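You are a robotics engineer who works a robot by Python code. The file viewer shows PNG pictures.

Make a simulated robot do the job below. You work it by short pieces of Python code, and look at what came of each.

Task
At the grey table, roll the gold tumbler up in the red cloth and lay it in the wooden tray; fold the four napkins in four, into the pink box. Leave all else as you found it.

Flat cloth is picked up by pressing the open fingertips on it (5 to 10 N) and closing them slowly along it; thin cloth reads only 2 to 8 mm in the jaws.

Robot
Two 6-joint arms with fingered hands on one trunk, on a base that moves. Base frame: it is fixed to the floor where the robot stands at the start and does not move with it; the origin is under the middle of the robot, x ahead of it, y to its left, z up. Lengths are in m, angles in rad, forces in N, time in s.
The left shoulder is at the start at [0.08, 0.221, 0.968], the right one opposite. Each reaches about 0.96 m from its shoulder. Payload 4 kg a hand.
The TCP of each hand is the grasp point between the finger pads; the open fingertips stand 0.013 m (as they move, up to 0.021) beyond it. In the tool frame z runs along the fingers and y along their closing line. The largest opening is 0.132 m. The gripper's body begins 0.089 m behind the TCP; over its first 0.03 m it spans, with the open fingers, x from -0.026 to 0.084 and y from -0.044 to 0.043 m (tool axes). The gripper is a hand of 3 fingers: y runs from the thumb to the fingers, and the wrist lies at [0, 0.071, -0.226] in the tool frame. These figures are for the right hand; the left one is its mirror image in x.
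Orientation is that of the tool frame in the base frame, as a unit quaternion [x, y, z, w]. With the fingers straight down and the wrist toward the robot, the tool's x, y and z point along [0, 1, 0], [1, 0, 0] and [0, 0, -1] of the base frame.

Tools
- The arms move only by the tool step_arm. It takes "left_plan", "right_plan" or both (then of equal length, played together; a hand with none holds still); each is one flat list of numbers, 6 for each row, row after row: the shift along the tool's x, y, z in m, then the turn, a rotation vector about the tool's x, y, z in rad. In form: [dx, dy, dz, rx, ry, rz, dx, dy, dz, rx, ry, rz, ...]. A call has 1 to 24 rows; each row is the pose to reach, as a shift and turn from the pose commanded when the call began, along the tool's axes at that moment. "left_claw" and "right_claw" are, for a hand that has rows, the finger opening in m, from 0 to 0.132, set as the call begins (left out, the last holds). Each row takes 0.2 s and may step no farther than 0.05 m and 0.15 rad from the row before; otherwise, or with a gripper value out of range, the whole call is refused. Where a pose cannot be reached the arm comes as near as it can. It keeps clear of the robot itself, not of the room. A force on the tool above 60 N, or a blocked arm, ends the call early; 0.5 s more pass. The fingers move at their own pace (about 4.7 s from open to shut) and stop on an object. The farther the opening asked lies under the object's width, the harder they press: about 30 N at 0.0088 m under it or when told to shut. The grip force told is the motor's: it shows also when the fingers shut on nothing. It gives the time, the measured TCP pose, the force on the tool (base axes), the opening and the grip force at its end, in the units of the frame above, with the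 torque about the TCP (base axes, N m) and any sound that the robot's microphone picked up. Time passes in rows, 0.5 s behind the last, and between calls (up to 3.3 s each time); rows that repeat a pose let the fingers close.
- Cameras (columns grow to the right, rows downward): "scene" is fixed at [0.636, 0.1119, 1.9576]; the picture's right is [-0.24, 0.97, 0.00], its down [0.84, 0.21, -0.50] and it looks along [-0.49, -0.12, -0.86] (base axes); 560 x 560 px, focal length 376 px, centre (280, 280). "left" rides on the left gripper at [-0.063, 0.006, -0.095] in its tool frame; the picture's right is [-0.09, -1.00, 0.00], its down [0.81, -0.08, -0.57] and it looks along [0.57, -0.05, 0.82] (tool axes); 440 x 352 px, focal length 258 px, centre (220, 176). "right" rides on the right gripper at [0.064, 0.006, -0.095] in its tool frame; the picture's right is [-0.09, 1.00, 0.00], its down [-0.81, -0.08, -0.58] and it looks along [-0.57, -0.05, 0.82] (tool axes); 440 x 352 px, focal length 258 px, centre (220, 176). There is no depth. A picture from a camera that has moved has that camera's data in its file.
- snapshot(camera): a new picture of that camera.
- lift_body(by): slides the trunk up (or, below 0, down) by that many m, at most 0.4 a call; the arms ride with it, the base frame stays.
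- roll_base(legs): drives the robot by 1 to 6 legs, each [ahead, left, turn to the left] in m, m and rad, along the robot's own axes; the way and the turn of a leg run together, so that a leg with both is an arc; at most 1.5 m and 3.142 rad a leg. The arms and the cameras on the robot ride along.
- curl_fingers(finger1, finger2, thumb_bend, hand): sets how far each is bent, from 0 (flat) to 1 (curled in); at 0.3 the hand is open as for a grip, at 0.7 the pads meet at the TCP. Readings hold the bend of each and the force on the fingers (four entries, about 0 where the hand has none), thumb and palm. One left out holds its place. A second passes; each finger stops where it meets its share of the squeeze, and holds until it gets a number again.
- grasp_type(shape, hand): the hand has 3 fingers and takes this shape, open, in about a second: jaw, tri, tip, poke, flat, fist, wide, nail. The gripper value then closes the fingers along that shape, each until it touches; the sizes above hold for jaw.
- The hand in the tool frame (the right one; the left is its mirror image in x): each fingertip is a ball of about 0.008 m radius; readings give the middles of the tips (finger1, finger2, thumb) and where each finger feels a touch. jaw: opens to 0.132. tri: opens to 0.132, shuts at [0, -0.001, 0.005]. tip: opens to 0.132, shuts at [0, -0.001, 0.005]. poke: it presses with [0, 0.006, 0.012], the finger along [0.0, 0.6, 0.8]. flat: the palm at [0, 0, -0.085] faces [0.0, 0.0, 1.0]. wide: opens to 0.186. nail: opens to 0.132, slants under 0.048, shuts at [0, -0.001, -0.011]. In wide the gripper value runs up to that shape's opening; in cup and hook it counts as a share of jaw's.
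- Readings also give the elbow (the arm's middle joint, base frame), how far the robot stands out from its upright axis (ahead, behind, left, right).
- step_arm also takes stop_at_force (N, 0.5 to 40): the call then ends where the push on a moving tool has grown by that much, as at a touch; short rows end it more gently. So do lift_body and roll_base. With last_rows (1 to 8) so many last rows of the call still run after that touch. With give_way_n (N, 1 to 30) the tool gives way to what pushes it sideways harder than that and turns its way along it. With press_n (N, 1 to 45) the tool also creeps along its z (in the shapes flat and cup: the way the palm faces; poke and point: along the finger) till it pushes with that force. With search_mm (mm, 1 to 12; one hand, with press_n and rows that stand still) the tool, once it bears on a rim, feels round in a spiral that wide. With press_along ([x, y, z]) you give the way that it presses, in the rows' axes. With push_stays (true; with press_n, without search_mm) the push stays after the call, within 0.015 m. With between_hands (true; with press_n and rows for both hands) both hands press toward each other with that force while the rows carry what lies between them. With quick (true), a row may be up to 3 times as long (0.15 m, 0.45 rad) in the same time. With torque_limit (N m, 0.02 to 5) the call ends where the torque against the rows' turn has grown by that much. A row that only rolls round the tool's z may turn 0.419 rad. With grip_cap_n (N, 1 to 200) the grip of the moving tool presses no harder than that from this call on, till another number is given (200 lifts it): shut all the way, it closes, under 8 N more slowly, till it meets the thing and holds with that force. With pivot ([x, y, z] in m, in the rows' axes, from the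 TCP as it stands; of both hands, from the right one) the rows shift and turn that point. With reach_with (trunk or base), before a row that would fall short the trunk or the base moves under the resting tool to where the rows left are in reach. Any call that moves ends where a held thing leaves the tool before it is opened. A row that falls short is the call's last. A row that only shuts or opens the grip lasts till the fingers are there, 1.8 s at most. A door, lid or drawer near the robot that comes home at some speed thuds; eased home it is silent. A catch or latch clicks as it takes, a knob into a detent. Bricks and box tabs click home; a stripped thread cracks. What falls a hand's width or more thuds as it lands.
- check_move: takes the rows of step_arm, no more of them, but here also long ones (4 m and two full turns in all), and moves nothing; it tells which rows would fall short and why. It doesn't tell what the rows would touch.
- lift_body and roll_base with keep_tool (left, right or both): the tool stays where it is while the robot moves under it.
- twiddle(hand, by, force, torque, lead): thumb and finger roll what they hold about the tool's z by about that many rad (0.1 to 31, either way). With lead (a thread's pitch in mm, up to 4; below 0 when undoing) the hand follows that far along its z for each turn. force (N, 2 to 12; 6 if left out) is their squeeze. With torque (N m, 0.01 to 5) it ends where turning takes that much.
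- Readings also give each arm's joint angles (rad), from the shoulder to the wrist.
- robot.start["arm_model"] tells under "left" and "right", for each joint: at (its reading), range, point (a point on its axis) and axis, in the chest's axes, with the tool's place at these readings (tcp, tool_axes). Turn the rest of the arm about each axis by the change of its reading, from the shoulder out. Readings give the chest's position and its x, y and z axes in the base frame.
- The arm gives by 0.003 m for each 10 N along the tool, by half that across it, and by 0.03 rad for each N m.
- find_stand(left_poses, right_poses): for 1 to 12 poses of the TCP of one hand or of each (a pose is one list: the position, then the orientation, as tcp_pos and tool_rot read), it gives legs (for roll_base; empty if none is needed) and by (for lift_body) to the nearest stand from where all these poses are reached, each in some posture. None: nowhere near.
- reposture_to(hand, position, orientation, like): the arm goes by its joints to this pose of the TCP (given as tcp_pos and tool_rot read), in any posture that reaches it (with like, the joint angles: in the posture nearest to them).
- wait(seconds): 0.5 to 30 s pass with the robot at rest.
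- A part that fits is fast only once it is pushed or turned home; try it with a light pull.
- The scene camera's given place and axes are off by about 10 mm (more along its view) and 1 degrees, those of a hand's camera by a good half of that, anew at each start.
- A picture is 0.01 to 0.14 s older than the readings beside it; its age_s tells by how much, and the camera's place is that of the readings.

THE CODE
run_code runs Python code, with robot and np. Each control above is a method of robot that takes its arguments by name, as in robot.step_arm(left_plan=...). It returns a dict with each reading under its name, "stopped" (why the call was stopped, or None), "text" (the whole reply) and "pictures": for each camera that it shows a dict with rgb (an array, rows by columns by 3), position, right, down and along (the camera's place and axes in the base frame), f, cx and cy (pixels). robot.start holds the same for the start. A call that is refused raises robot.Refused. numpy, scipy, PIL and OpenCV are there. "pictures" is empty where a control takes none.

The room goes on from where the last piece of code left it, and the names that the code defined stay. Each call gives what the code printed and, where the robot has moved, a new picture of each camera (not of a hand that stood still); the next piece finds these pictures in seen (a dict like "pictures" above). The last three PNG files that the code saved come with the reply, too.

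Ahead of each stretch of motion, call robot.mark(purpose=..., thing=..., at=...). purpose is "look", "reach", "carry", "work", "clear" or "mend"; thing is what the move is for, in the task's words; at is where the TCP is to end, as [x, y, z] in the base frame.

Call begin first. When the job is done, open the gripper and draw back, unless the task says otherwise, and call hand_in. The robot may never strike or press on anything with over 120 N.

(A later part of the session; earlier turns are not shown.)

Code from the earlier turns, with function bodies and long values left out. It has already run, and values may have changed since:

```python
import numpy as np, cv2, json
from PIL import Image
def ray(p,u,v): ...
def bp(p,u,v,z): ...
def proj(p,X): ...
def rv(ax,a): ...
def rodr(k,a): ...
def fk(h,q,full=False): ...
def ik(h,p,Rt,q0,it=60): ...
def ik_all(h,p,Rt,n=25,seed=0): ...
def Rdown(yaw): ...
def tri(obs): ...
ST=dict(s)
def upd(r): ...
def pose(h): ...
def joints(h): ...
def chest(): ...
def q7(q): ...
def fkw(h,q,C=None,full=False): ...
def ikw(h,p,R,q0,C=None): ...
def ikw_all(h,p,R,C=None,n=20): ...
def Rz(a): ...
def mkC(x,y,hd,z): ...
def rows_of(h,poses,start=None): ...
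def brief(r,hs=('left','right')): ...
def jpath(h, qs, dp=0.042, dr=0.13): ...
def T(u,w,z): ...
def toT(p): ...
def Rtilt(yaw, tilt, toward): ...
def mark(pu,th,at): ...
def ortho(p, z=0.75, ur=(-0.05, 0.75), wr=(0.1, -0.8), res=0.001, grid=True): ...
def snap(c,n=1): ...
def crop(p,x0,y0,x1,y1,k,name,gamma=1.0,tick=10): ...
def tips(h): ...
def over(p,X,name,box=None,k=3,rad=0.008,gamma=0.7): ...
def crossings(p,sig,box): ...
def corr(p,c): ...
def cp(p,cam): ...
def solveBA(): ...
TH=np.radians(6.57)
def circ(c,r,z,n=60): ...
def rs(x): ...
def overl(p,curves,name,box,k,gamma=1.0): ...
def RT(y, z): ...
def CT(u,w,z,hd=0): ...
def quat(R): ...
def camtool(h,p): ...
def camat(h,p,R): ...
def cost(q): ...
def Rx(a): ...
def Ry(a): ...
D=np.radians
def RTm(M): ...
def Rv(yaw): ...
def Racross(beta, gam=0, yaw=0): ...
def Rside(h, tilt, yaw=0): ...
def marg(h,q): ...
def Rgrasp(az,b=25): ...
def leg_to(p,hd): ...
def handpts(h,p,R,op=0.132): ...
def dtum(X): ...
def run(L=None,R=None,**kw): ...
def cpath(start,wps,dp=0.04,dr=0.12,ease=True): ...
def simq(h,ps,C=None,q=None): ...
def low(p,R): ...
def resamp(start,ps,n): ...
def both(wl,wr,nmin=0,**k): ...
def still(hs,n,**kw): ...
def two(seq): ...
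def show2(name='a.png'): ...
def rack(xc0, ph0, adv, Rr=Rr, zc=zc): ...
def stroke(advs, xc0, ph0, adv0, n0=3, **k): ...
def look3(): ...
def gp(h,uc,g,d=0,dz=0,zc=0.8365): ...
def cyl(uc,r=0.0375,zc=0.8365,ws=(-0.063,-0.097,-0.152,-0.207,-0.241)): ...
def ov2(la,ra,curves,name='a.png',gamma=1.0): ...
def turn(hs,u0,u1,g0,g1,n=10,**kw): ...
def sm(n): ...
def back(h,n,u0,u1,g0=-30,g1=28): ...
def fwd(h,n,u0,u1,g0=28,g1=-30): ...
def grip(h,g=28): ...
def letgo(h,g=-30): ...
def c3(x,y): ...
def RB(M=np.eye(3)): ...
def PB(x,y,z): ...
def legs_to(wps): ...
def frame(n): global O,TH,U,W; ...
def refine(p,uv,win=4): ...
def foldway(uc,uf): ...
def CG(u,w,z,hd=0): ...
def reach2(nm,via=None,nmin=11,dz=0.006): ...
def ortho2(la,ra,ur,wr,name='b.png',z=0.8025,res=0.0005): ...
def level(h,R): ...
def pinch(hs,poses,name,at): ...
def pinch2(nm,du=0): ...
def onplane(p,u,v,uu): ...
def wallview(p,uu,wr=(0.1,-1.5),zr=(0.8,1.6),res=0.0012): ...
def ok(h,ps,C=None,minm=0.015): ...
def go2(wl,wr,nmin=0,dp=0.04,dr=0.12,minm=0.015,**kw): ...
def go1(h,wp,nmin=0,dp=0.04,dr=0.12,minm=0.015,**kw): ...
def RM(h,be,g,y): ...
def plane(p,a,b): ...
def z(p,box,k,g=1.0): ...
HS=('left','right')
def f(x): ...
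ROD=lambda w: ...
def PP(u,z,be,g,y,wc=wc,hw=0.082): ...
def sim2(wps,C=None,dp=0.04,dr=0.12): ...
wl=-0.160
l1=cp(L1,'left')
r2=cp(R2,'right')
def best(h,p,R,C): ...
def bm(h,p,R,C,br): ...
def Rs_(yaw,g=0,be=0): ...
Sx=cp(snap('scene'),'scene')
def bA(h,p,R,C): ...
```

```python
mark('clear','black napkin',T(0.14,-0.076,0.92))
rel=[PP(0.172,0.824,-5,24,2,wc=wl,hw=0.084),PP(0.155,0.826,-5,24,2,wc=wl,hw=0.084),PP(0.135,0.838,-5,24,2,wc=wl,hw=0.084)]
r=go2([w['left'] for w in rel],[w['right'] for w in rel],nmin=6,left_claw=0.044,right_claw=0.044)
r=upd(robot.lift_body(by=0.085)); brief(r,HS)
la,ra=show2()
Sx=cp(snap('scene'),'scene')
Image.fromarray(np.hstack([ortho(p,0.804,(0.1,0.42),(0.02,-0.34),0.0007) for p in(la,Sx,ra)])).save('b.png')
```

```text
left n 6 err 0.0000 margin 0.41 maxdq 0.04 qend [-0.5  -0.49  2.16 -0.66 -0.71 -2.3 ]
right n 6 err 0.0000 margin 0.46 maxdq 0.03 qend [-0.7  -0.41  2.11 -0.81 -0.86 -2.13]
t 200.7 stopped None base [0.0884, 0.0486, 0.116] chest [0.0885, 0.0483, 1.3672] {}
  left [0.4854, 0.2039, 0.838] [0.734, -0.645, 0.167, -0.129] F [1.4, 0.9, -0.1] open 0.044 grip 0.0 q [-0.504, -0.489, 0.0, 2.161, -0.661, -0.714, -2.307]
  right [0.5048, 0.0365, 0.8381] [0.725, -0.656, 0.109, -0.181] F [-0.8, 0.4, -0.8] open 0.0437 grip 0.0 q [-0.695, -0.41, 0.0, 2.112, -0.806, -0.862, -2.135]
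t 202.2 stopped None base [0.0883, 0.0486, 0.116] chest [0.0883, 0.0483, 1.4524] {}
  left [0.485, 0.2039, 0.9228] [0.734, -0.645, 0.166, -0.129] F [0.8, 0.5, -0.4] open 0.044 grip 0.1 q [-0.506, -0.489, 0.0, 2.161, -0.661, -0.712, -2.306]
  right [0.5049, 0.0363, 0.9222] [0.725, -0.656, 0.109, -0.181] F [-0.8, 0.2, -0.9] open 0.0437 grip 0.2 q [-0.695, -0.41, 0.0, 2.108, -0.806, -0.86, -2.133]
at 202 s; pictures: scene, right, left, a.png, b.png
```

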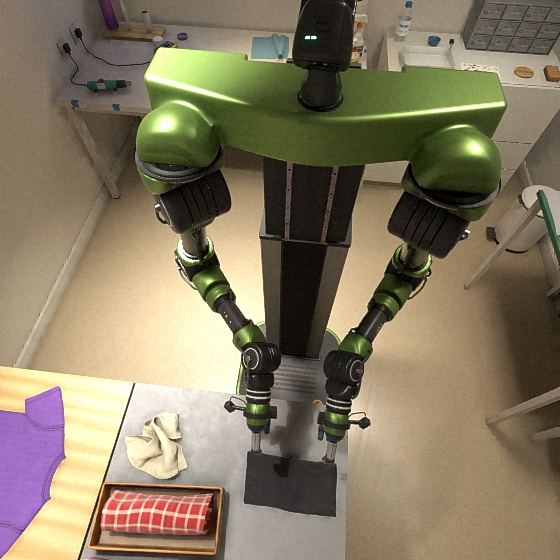

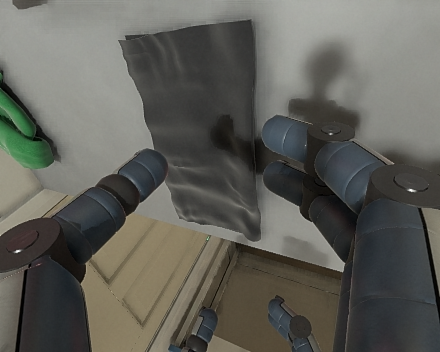

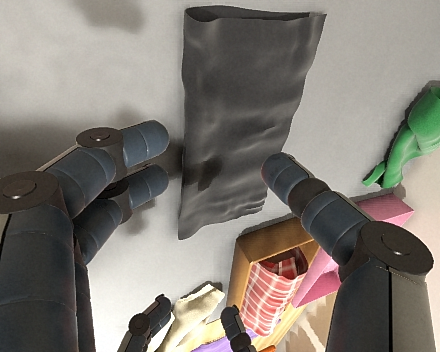

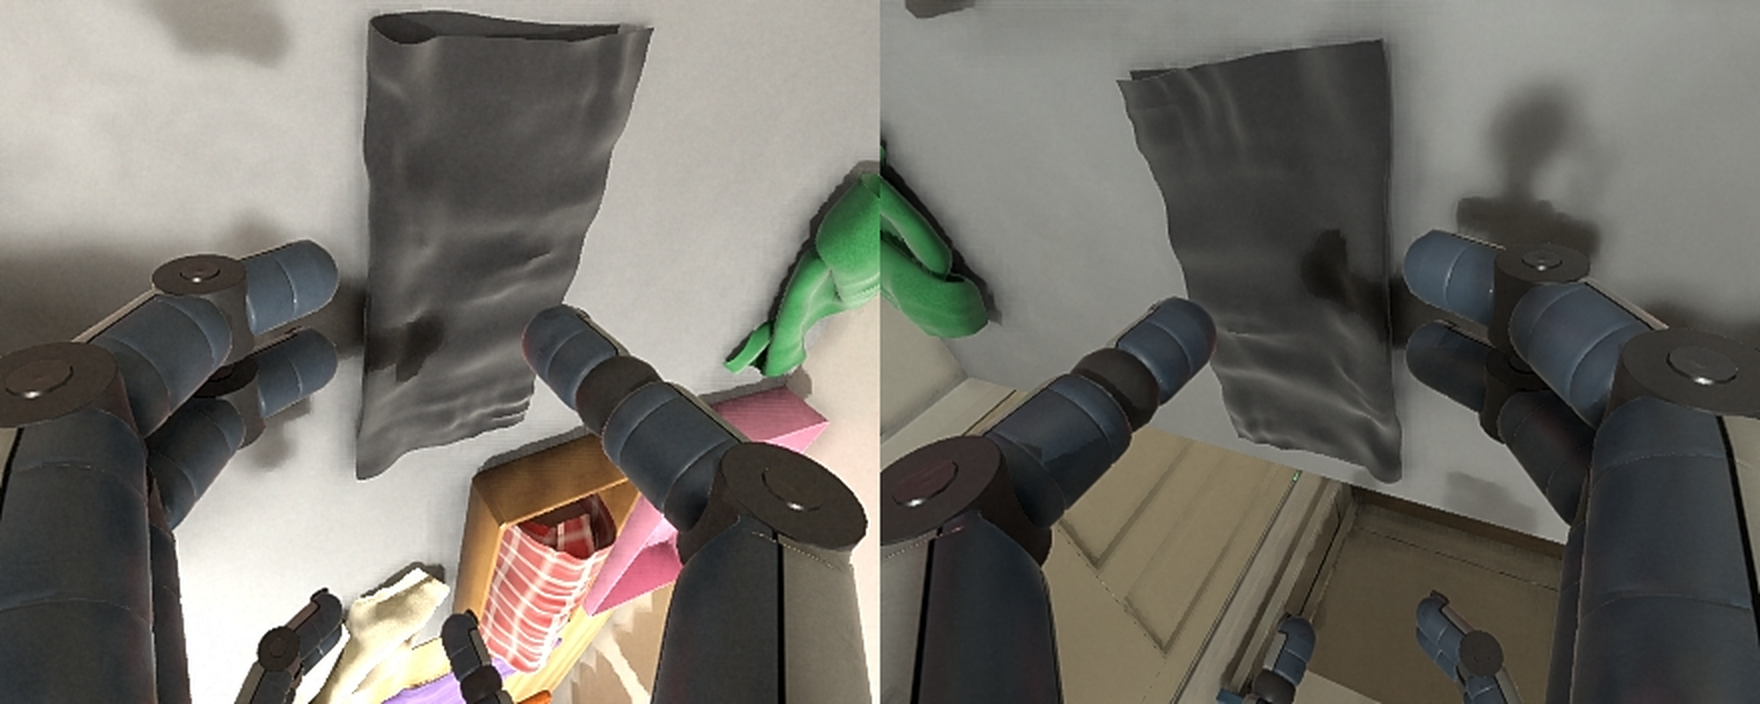

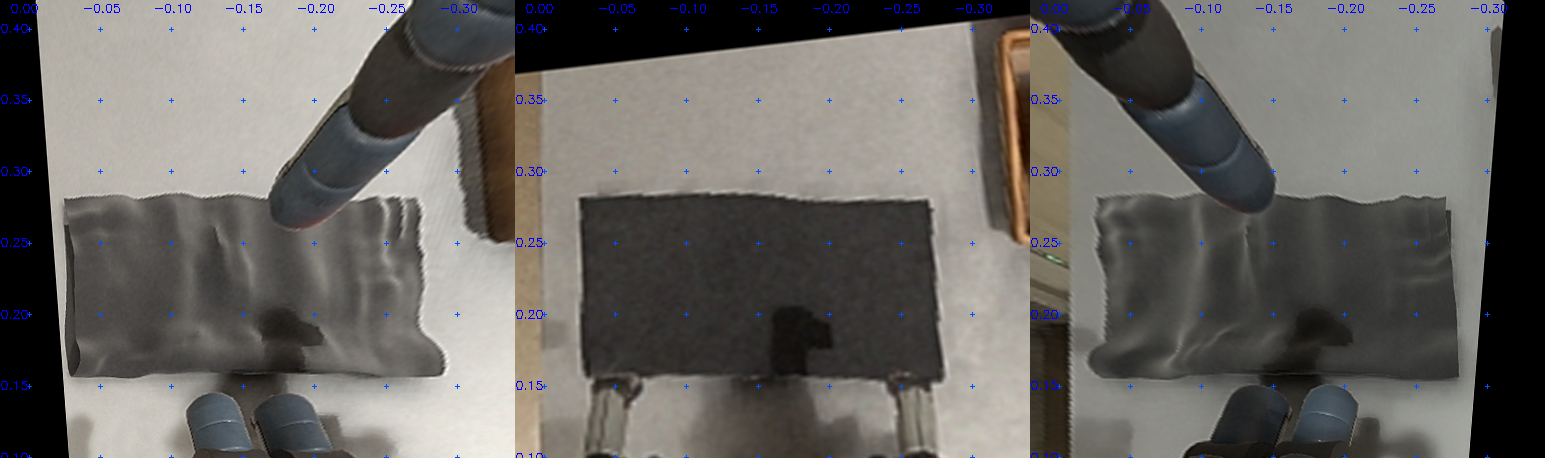

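```python
cS=(0.219,-0.1515); yS=92
Rp=level('right',RTm(Rv(yS)))
mark('reach','black napkin',T(*cS,0.815))
wr_=[(T(0.20,-0.19,0.885),RTm(Ry(-D(8))@Rv(130))),(T(0.219,-0.155,0.85),RTm(Rv(98))),(T(*cS,0.826),Rp)]
wl_=[(T(0.14,0.02,0.935),RM('left',-12,24,12)),(T(0.15,0.08,0.94),RM('left',-18,24,24))]
a,b=both(wl_,wr_); a=cpath(pose('left'),wl_); a=a+[a[-1]]*(len(b)-len(a))
print(ok('left',a),ok('right',b))
```

```text
left n 14 err 0.0026 margin 0.00 maxdq 0.25 qend [ 0.25 -0.53  2.2   0.17 -0.53 -3.  ]
right n 14 err 0.0000 margin 0.13 maxdq 0.13 qend [-0.66  0.43  1.03 -0.56 -1.86 -1.  ]
False True
at 202 s; pictures: none, as the robot has not moved
```

```python
wl_=[(T(0.135,0.0,0.935),RM('left',-12,24,16)),(T(0.135,0.05,0.94),RM('left',-16,24,28))]
a=cpath(pose('left'),wl_); a=a+[a[-1]]*(len(b)-len(a))
assert ok('left',a) and ok('right',b)
r=run(L=a,R=b)
print(toT(tips('right')).round(4))
la,ra=show2()
```

```text
left n 14 err 0.0000 margin 0.33 maxdq 0.13 qend [-0.01 -0.58  2.23 -0.46 -0.57 -2.35]
right n 14 err 0.0000 margin 0.13 maxdq 0.13 qend [-0.66  0.43  1.03 -0.56 -1.86 -1.  ]
t 206.3 stopped None base [0.0884, 0.0486, 0.116] chest [0.0894, 0.0493, 1.4523] {}
  left [0.4721, 0.3292, 0.9401] [0.844, -0.475, 0.218, -0.117] F [1.3, -0.2, 0.0] open 0.044 grip 0.1 q [-0.016, -0.585, 0.0, 2.241, -0.464, -0.571, -2.346]
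  right [0.5775, 0.1388, 0.8274] [-0.076, 0.997, 0.008, -0.001] F [0.0, -0.3, 0.1] open 0.0437 grip 0.0 q [-0.66, 0.415, 0.0, 1.063, -0.565, -1.868, -1.007]
[[ 0.2061 -0.1228  0.8226]
 [ 0.2303 -0.1207  0.8227]
 [ 0.2204 -0.1823  0.8226]]
at 206 s; pictures: scene, right, left, a.png
```

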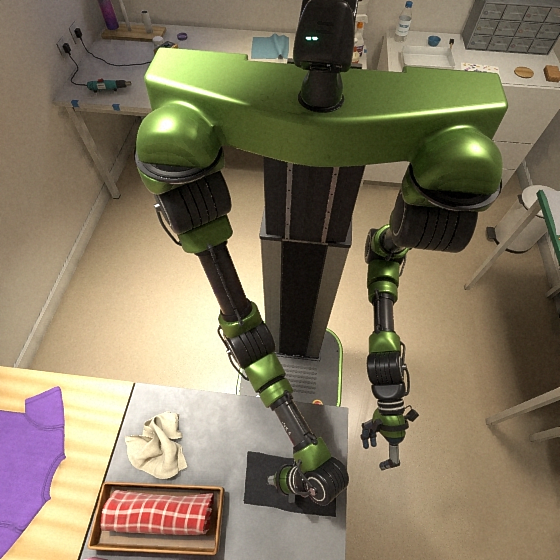

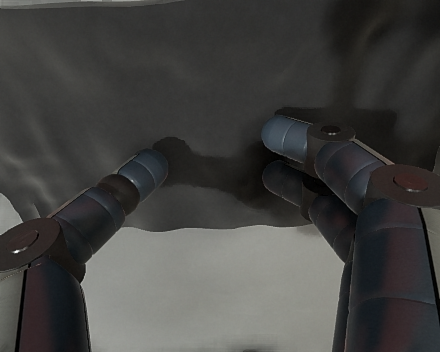

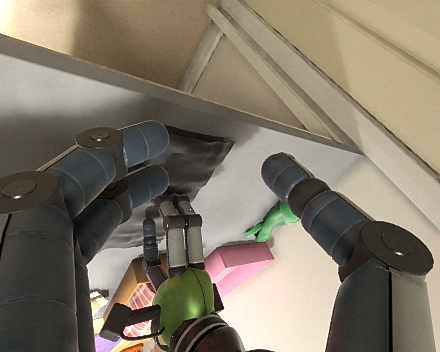

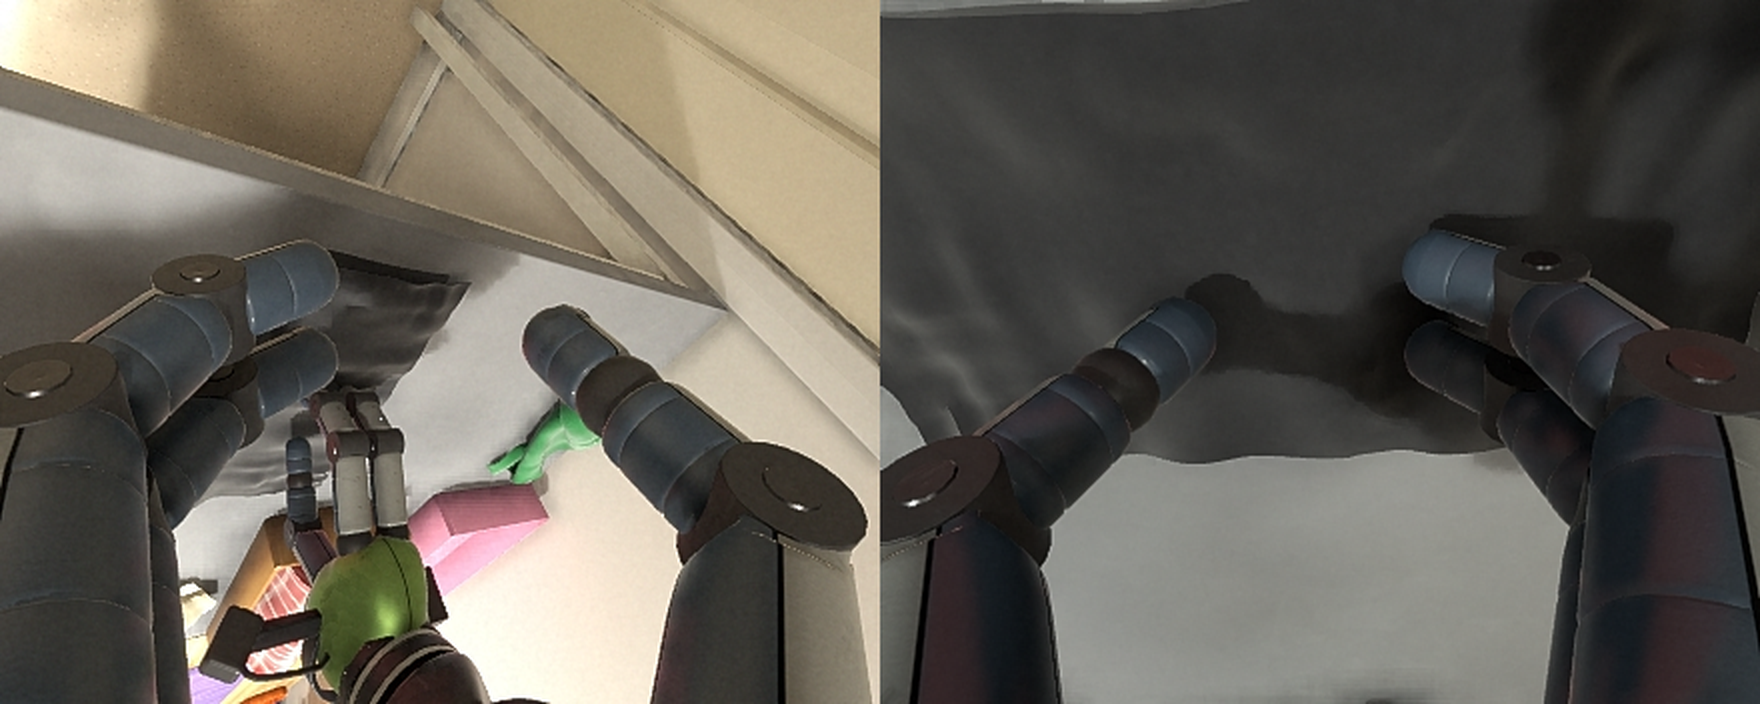

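```python
r=pinch(['right'],{'right':(T(*cS,0.8165),RTm(Rv(yS)))},'black napkin',T(*cS,0.8165))
la,ra=show2()
Sx=cp(snap('scene'),'scene')
Image.fromarray(np.hstack([ortho(p,0.804,(0.1,0.42),(0.02,-0.34),0.0007) for p in(la,Sx,ra)])).save('b.png')
```

```text
t 207.8 stopped None base [0.0883, 0.0486, 0.116] chest [0.0884, 0.0494, 1.4523] {}
  right [0.5773, 0.1388, 0.8151] [-0.076, 0.997, 0.005, 0.001] F [-1.0, -0.5, 7.1] open 0.0434 grip 0.0 q [-0.661, 0.429, 0.0, 1.0, -0.562, -1.833, -0.981]
right [[0.206, -0.122, 0.8097], [0.2301, -0.1208, 0.8102], [0.2202, -0.1823, 0.8105]]
t 212.0 stopped None base [0.0884, 0.0486, 0.116] chest [0.089, 0.0493, 1.4523] {}
  right [0.5778, 0.139, 0.8153] [-0.076, 0.997, 0.008, 0.0] F [0.6, -1.4, 4.9] open 0.0 grip 9.9 q [-0.66, 0.428, 0.0, 1.007, -0.559, -1.831, -0.983]
right [[0.012, 0.0044, 0.0053], [-0.0121, 0.003, 0.0058], [-0.0003, -0.009, 0.0046]]
at 212 s; pictures: scene, right, a.png, b.png
```

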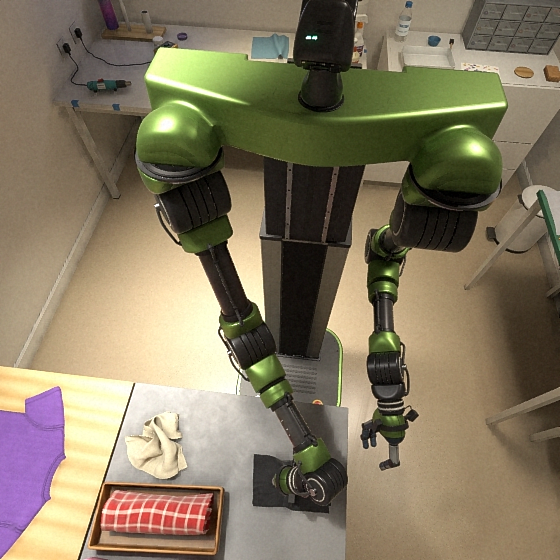

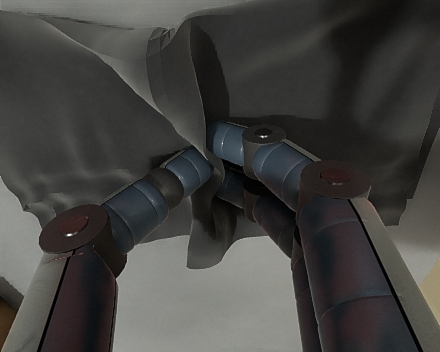

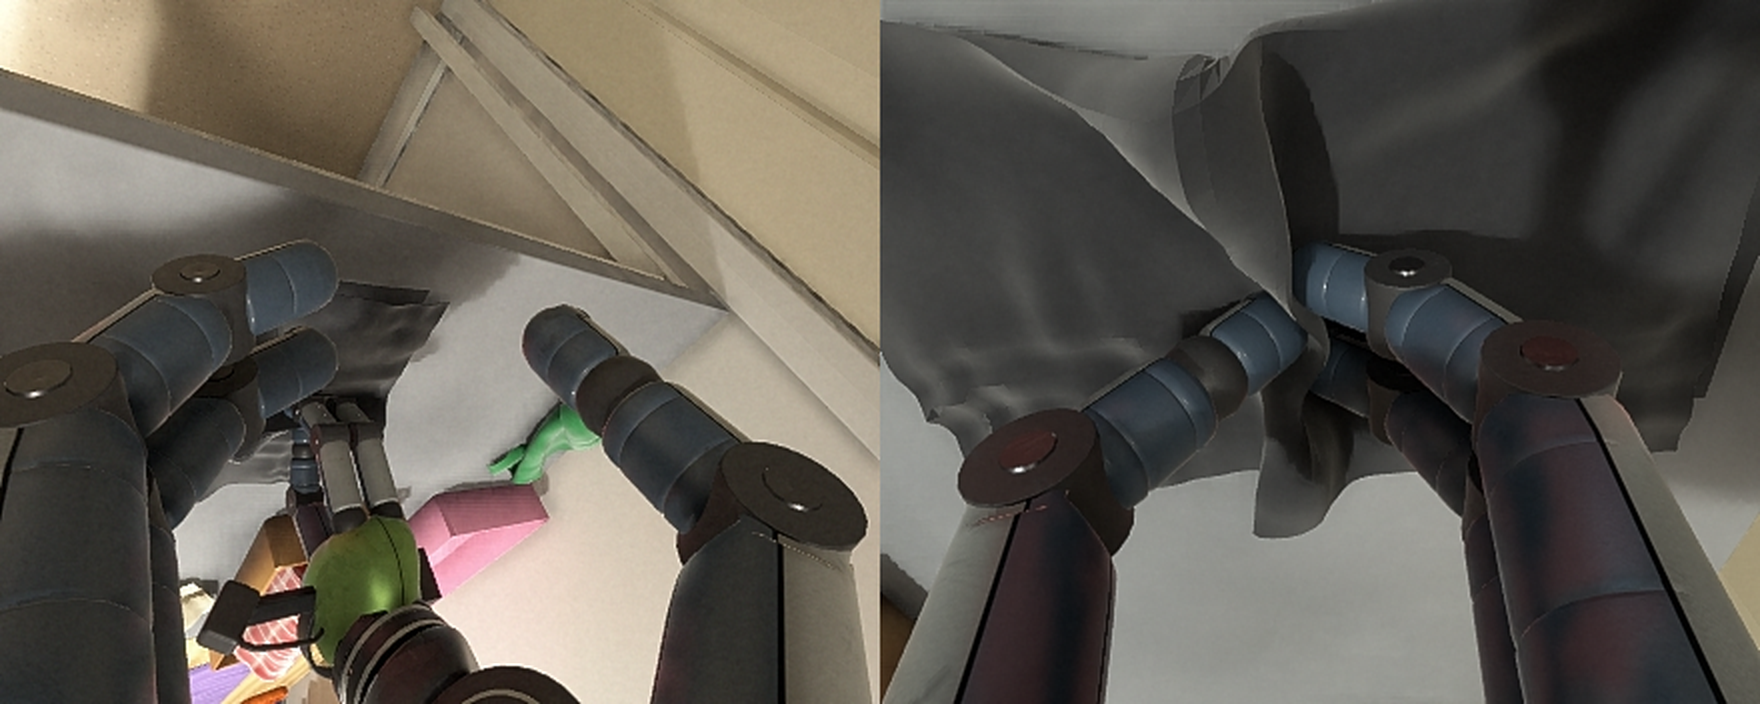

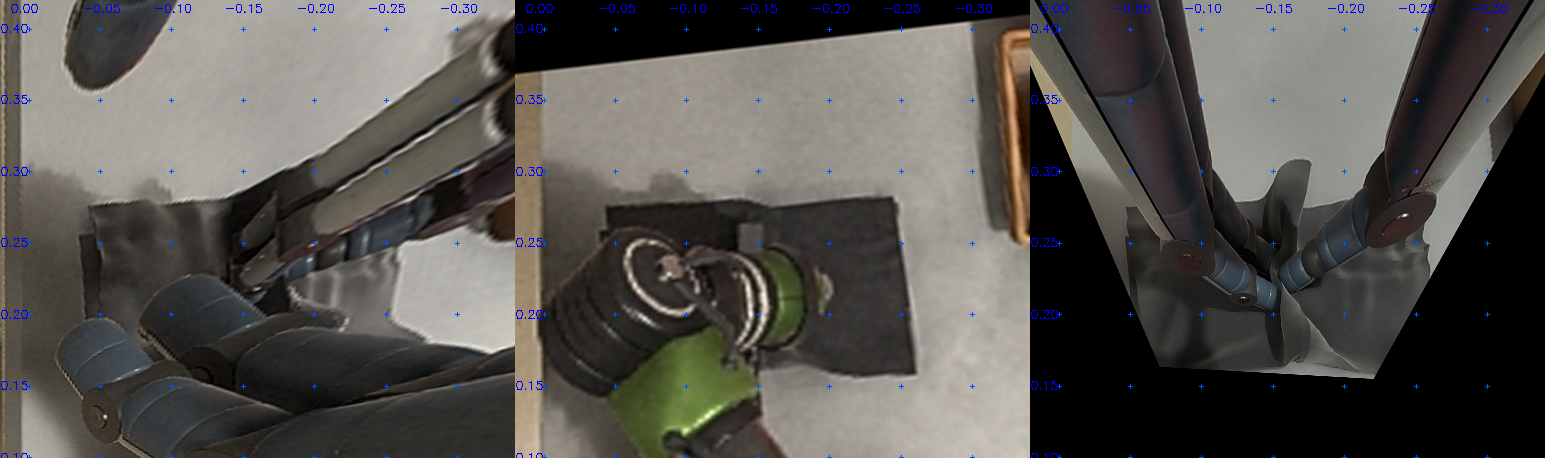

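```python
mark('work','black napkin',T(0.25,-0.16,0.96))
r=go1('right',[(T(*cS,0.865),RTm(Rv(yS)))],dp=0.018)
print(ST['right_fingertips'])
la,ra=show2()
```

```text
right n 4 err 0.0000 margin 0.04 maxdq 0.05 qend [-0.66  0.41  1.17 -0.6  -1.97 -1.07]
t 213.5 stopped None base [0.0883, 0.0486, 0.116] chest [0.0894, 0.0494, 1.4523] {}
  right [0.5765, 0.1383, 0.8635] [-0.072, 0.997, 0.0, 0.0] F [-0.3, 0.0, -0.2] open 0.0 grip 10.3 q [-0.665, 0.401, 0.0, 1.185, -0.597, -1.976, -1.065]
[[0.0129, 0.0041, 0.004], [-0.0121, 0.003, 0.0058], [-0.0003, -0.009, 0.0046]]
at 213 s; pictures: scene, right, a.png
```

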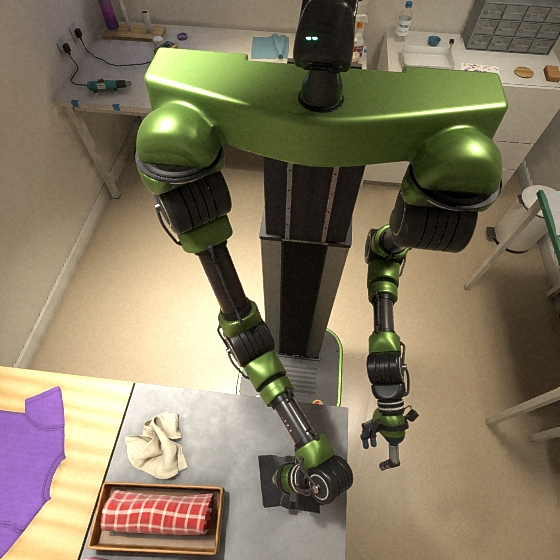

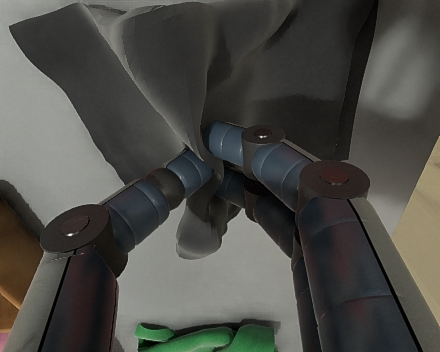

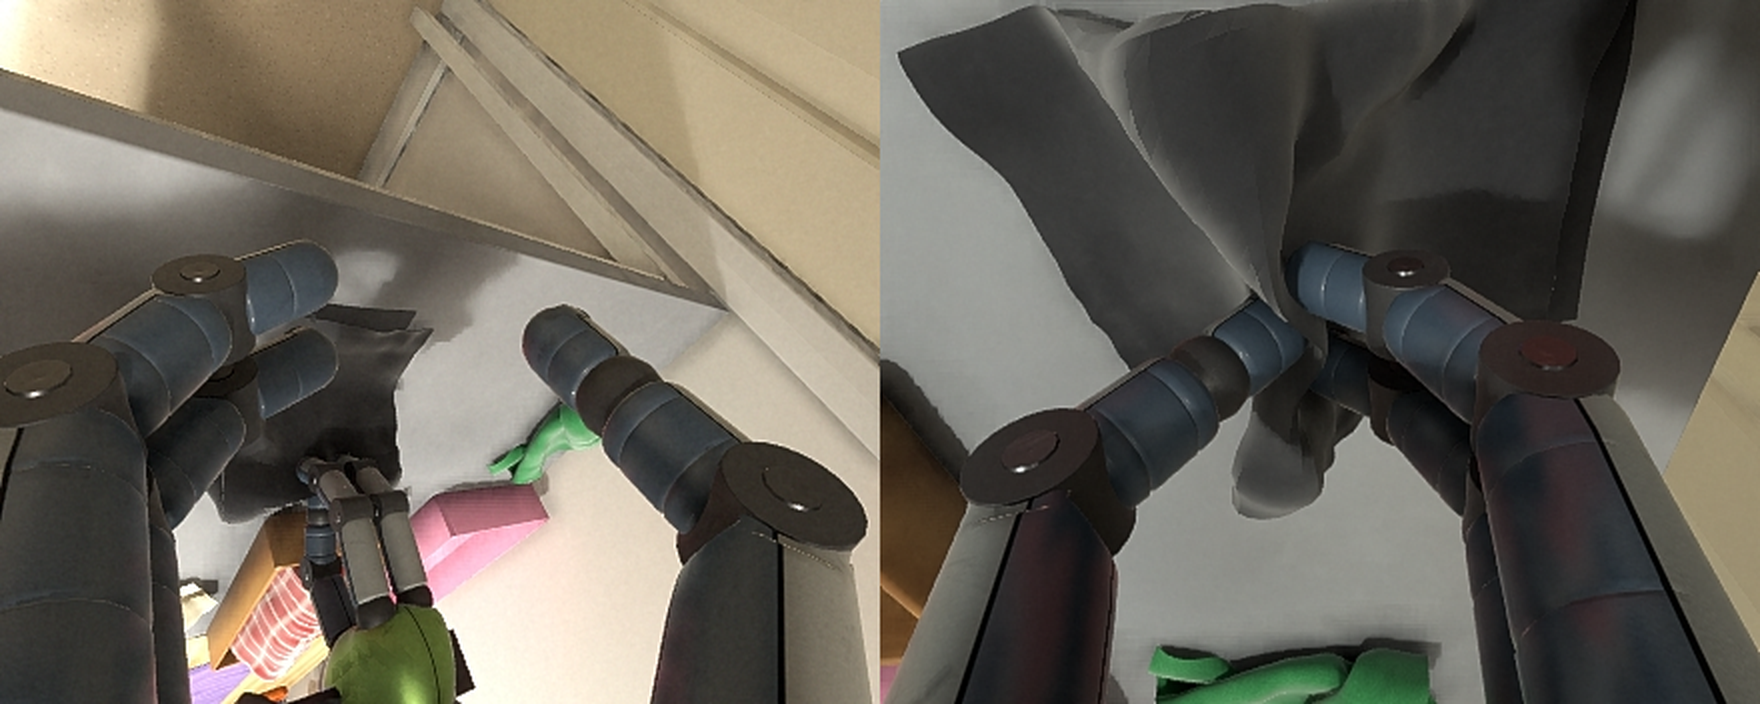

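```python
wp=[(T(0.228,-0.154,0.90),RTm(Rv(100))),(T(0.25,-0.158,0.945),RTm(Rv(105))),(T(0.32,-0.16,0.985),RTm(Rv(100))),(T(0.385,-0.16,0.99),RTm(Ry(-D(3))@Rv(90)))]
for i in range(1,5): print(simq('right',cpath(pose('right'),wp[:i])))
```

```text
n 2 err 0.0000 margin 0.03 maxdq 0.13 qend [-0.66  0.4   1.3  -0.66 -1.97 -1.27]
n 3 err 0.0000 margin 0.02 maxdq 0.16 qend [-0.63  0.43  1.37 -0.71 -1.99 -1.44]
n 6 err 0.0000 margin 0.00 maxdq 0.13 qend [-0.56  0.64  1.15 -0.71 -1.98 -1.42]
n 7 err 0.0000 margin 0.00 maxdq 0.21 qend [-0.5   0.86  0.75 -0.66 -1.89 -1.17]
at 213 s; pictures: none, as the robot has not moved
```

```python
wp=[(T(0.228,-0.154,0.90),RTm(Rv(103))),(T(0.25,-0.158,0.945),RTm(Rv(111))),(T(0.32,-0.16,0.99),RTm(Rv(108))),(T(0.385,-0.16,1.0),RTm(Ry(-D(3))@Rv(96)))]
mark('carry','black napkin',T(0.53,-0.48,0.83))
r=go1('right',wp,dp=0.03)
print(ST['right_fingertips'])
la,ra=show2()
```

```text
right n 9 err 0.0000 margin 0.05 maxdq 0.17 qend [-0.51  0.83  0.84 -0.69 -1.87 -1.29]
t 215.9 stopped None base [0.0883, 0.0486, 0.116] chest [0.09, 0.0495, 1.4523] {}
  right [0.7433, 0.1496, 0.9999] [-0.113, 0.993, -0.002, 0.026] F [-0.4, -0.8, -0.2] open 0.0 grip 10.0 q [-0.513, 0.82, 0.0, 0.866, -0.698, -1.878, -1.302]
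[[0.0121, 0.0037, 0.0057], [-0.0121, 0.003, 0.0058], [-0.0003, -0.009, 0.0046]]
at 216 s; pictures: scene, right, a.png
```

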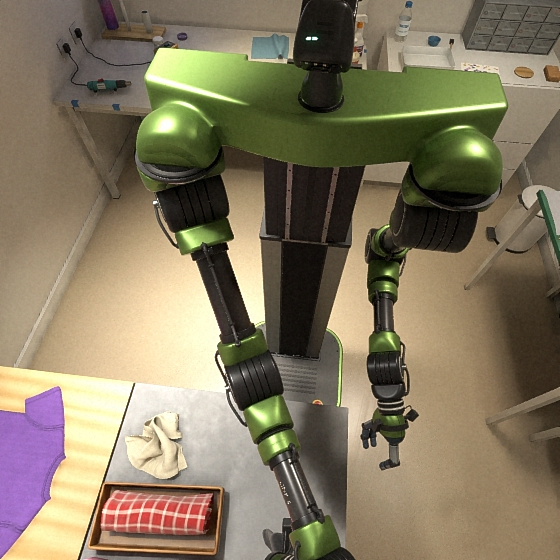

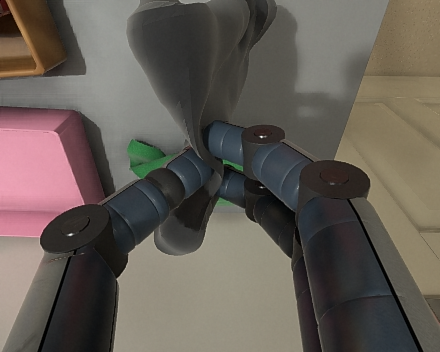

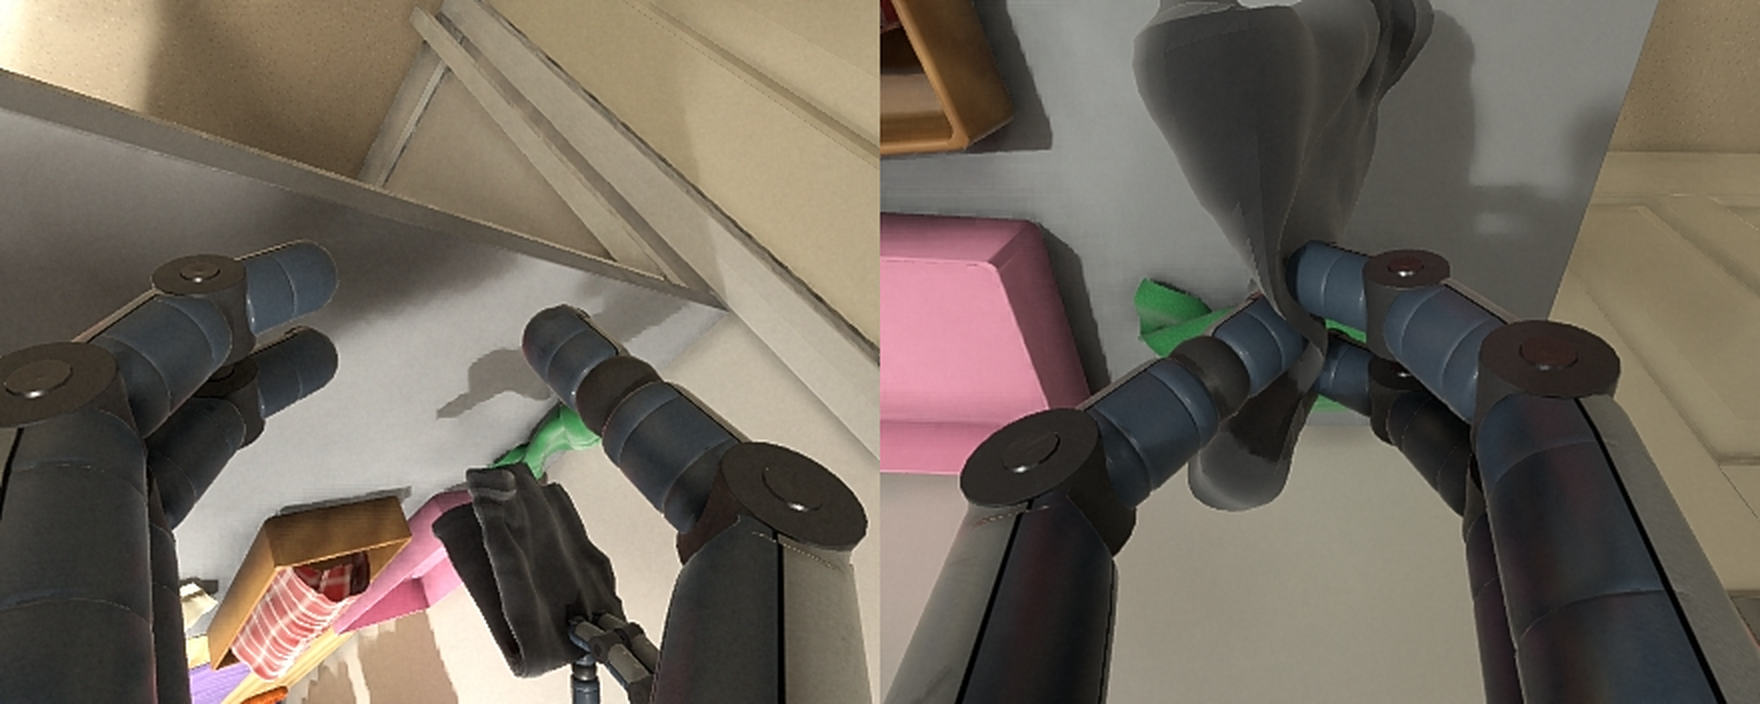

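```python
crop(la,200,215,350,352,7,'a.png',gamma=0.6)
C=CT(-0.15,-0.332,1.452)
for w,z_,g,be in[(-0.31,1.0,3,0),(-0.33,0.95,3,0),(-0.42,0.9,5,0),(-0.48,0.83,5,20),(-0.48,0.83,10,20),(-0.6,0.83,5,20),(-0.6,0.83,10,10),(-0.37,0.83,10,-20)]:
    print(w,z_,[bm('right',T(0.53,w,z_),Rs_(90,g,be),CT(uu,-0.332,1.452),'A') for uu in(-0.15,-0.12,-0.09)])
# box floor corners
for nm,a,b in[('far left',(245,33),(126,63)),('far right',(374,38),(247,34))]:
    X,res=tri([(l1,*a),(r2,*b)]); print(nm,toT(X).round(4),res)
Image.fromarray(np.hstack([ortho(l1,0.854,(0.38,0.66),(-0.28,-0.68),0.0005),ortho(l1,0.803,(0.38,0.66),(-0.28,-0.68),0.0005)])).save('b.png')
```

```text
-0.31 1.0 [0.17, 0.06, -0.008]
-0.33 0.95 [0.31, 0.17, 0.08]
-0.42 0.9 [0.38, 0.29, 0.22]
-0.48 0.83 [0.64, 0.6, 0.54]
-0.48 0.83 [0.72, 0.64, 0.59]
-0.6 0.83 [0.64, 0.67, 0.61]
-0.6 0.83 [0.74, 0.68, 0.64]
-0.37 0.83 [-0.069, -0.049, -0.028]
far left [ 0.5958 -0.3489  0.8387] [[0.1, -0.6], [0.1, 0.5]]
far right [ 0.6041 -0.6135  0.8183] [[0.5, -1.3], [0.0, 1.2]]
at 216 s; pictures: a.png, b.png
```

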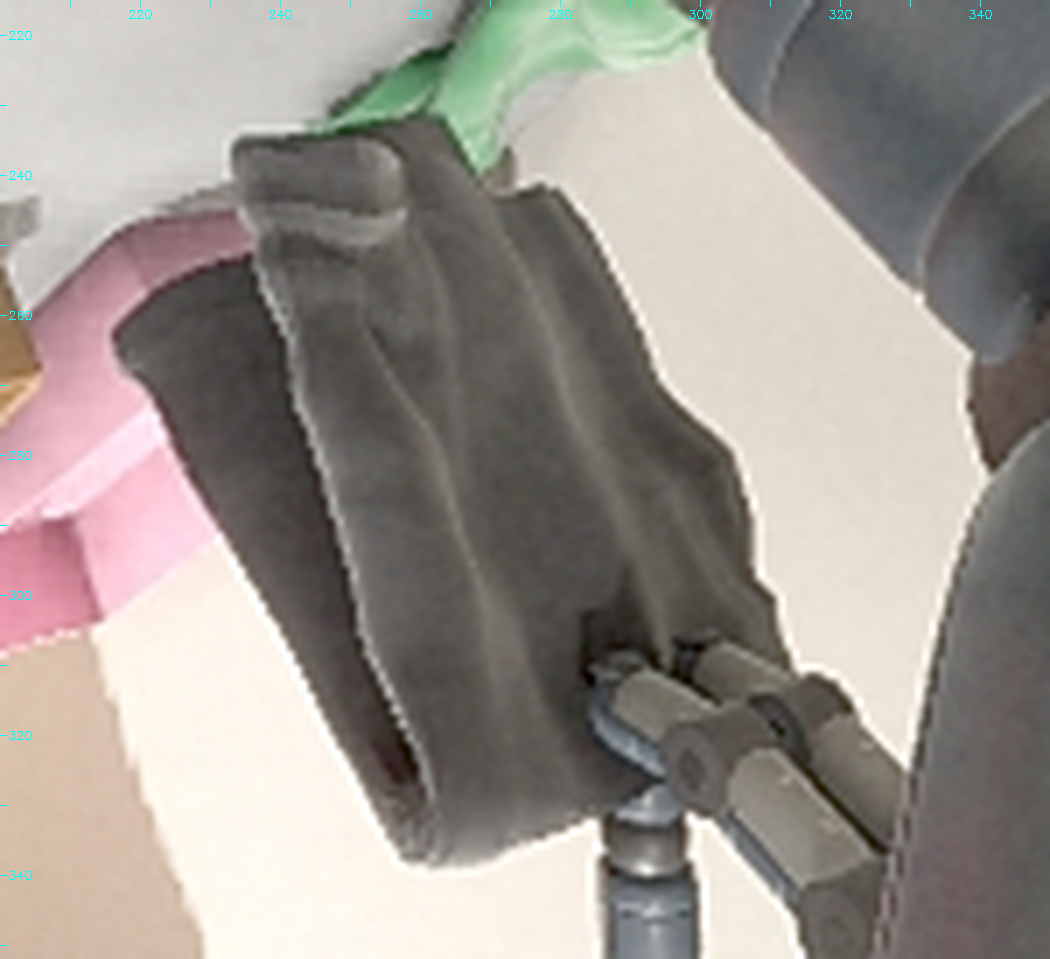

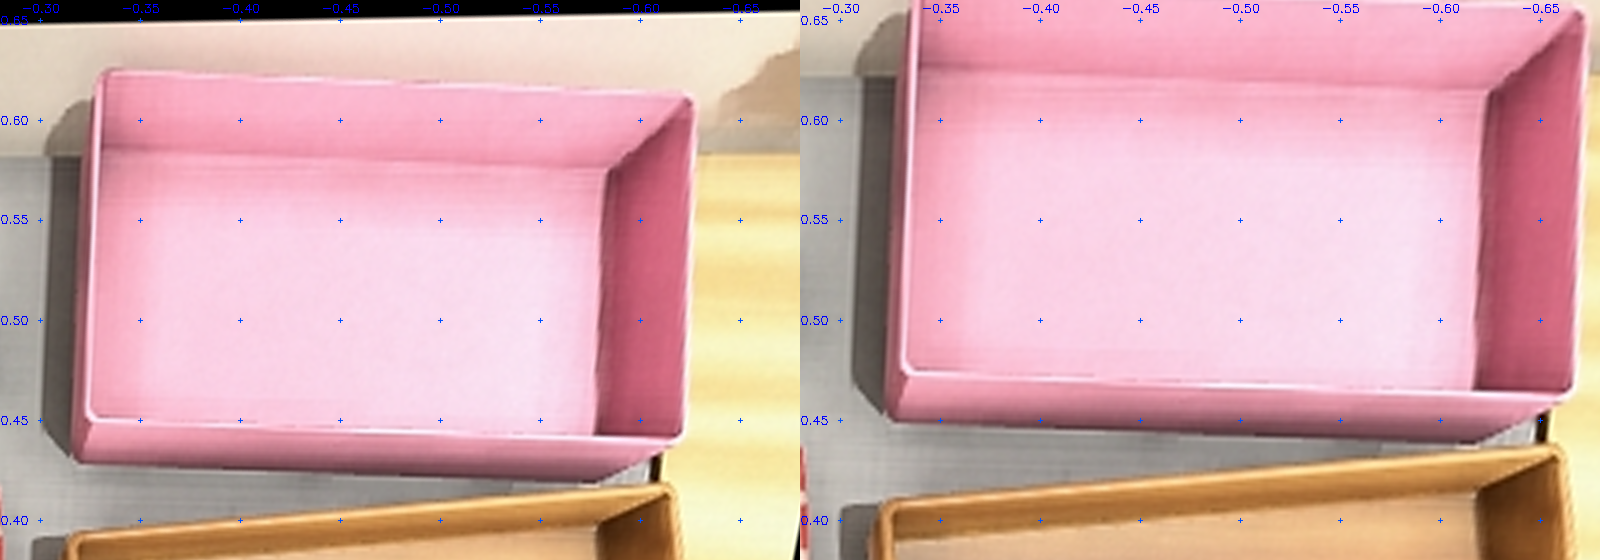

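```python
SB=(-0.15,-0.332); SA=(-0.275,-0.185)
r=upd(robot.roll_base(legs=legs_to([(T(-0.255,-0.318,0),TH),(T(*SB,0),TH)]))); brief(r,HS)
x,y,hd=ST['robot x, y, heading']; print(toT(np.array([x,y,0])).round(4),np.degrees(hd-TH),toT(pose('right')[0]).round(4))
la,ra=show2()
```

```text
t 219.0 stopped None base [0.2299, -0.0855, 0.112] chest [0.2316, -0.0828, 1.4523] {}
  left [0.6143, 0.1965, 0.9403] [0.843, -0.477, 0.217, -0.118] F [1.0, 0.5, 0.1] open 0.044 grip 0.0 q [-0.016, -0.588, 0.0, 2.241, -0.464, -0.569, -2.349]
  right [0.8852, 0.016, 1.0004] [-0.112, 0.993, -0.001, 0.026] F [0.1, -0.3, 0.0] open 0.0 grip 10.5 q [-0.513, 0.819, 0.0, 0.867, -0.698, -1.878, -1.304]
[-0.1518 -0.3341  0.    ] -0.15287269453477975 [ 0.5108 -0.3083  1.0004]
at 219 s; pictures: scene, right, left, a.png
```

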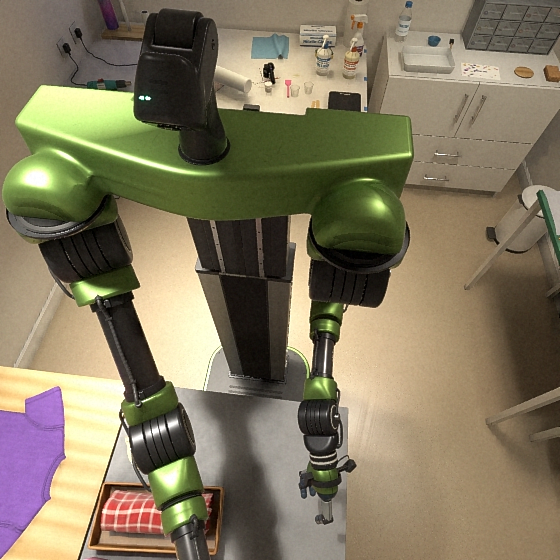

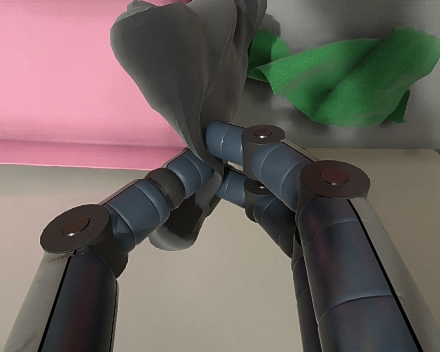

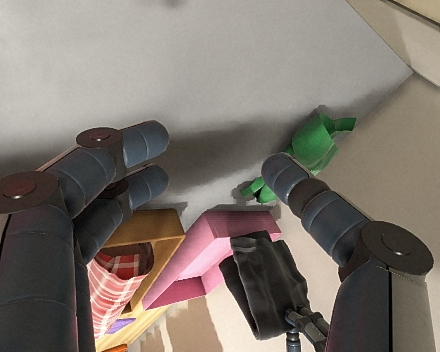

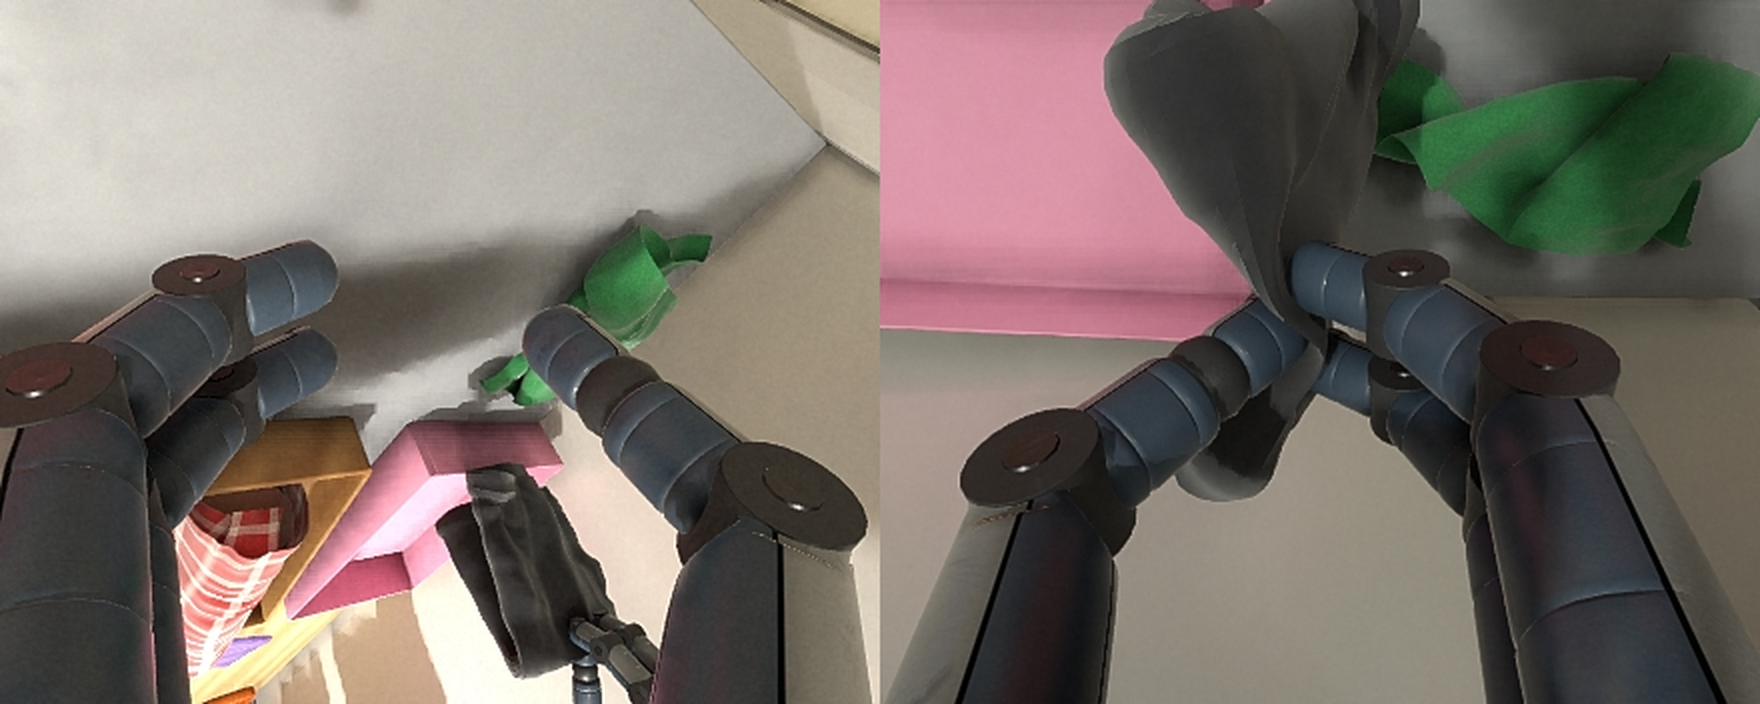

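```python
def RB_(g,be,yaw=88): return RTm(Ry(-D(g))@Rx(D(be))@Rv(yaw))
wp=[(T(0.534,-0.305,0.965),RB_(2,10,92)),(T(0.535,-0.36,0.935),RB_(2,18,89)),(T(0.533,-0.43,0.91),RB_(2,22)),(T(0.531,-0.50,0.868),RB_(2,20)),(T(0.529,-0.548,0.838),RB_(2,10)),(T(0.528,-0.566,0.828),RB_(2,3))]
r=go1('right',wp,dp=0.03)
la,ra=show2()
```

```text
right n 13 err 0.0000 margin 0.24 maxdq 0.17 qend [-0.08  0.77  0.44 -0.67 -1.33 -1.24]
t 225.2 stopped None base [0.23, -0.0855, 0.112] chest [0.2335, -0.0837, 1.4523] {}
  right [0.9322, -0.2392, 0.8273] [-0.038, 0.999, 0.028, 0.015] F [-0.1, -0.4, 0.8] open 0.0 grip 10.0 q [-0.077, 0.745, 0.0, 0.501, -0.661, -1.354, -1.262]
at 225 s; pictures: scene, right, a.png
```

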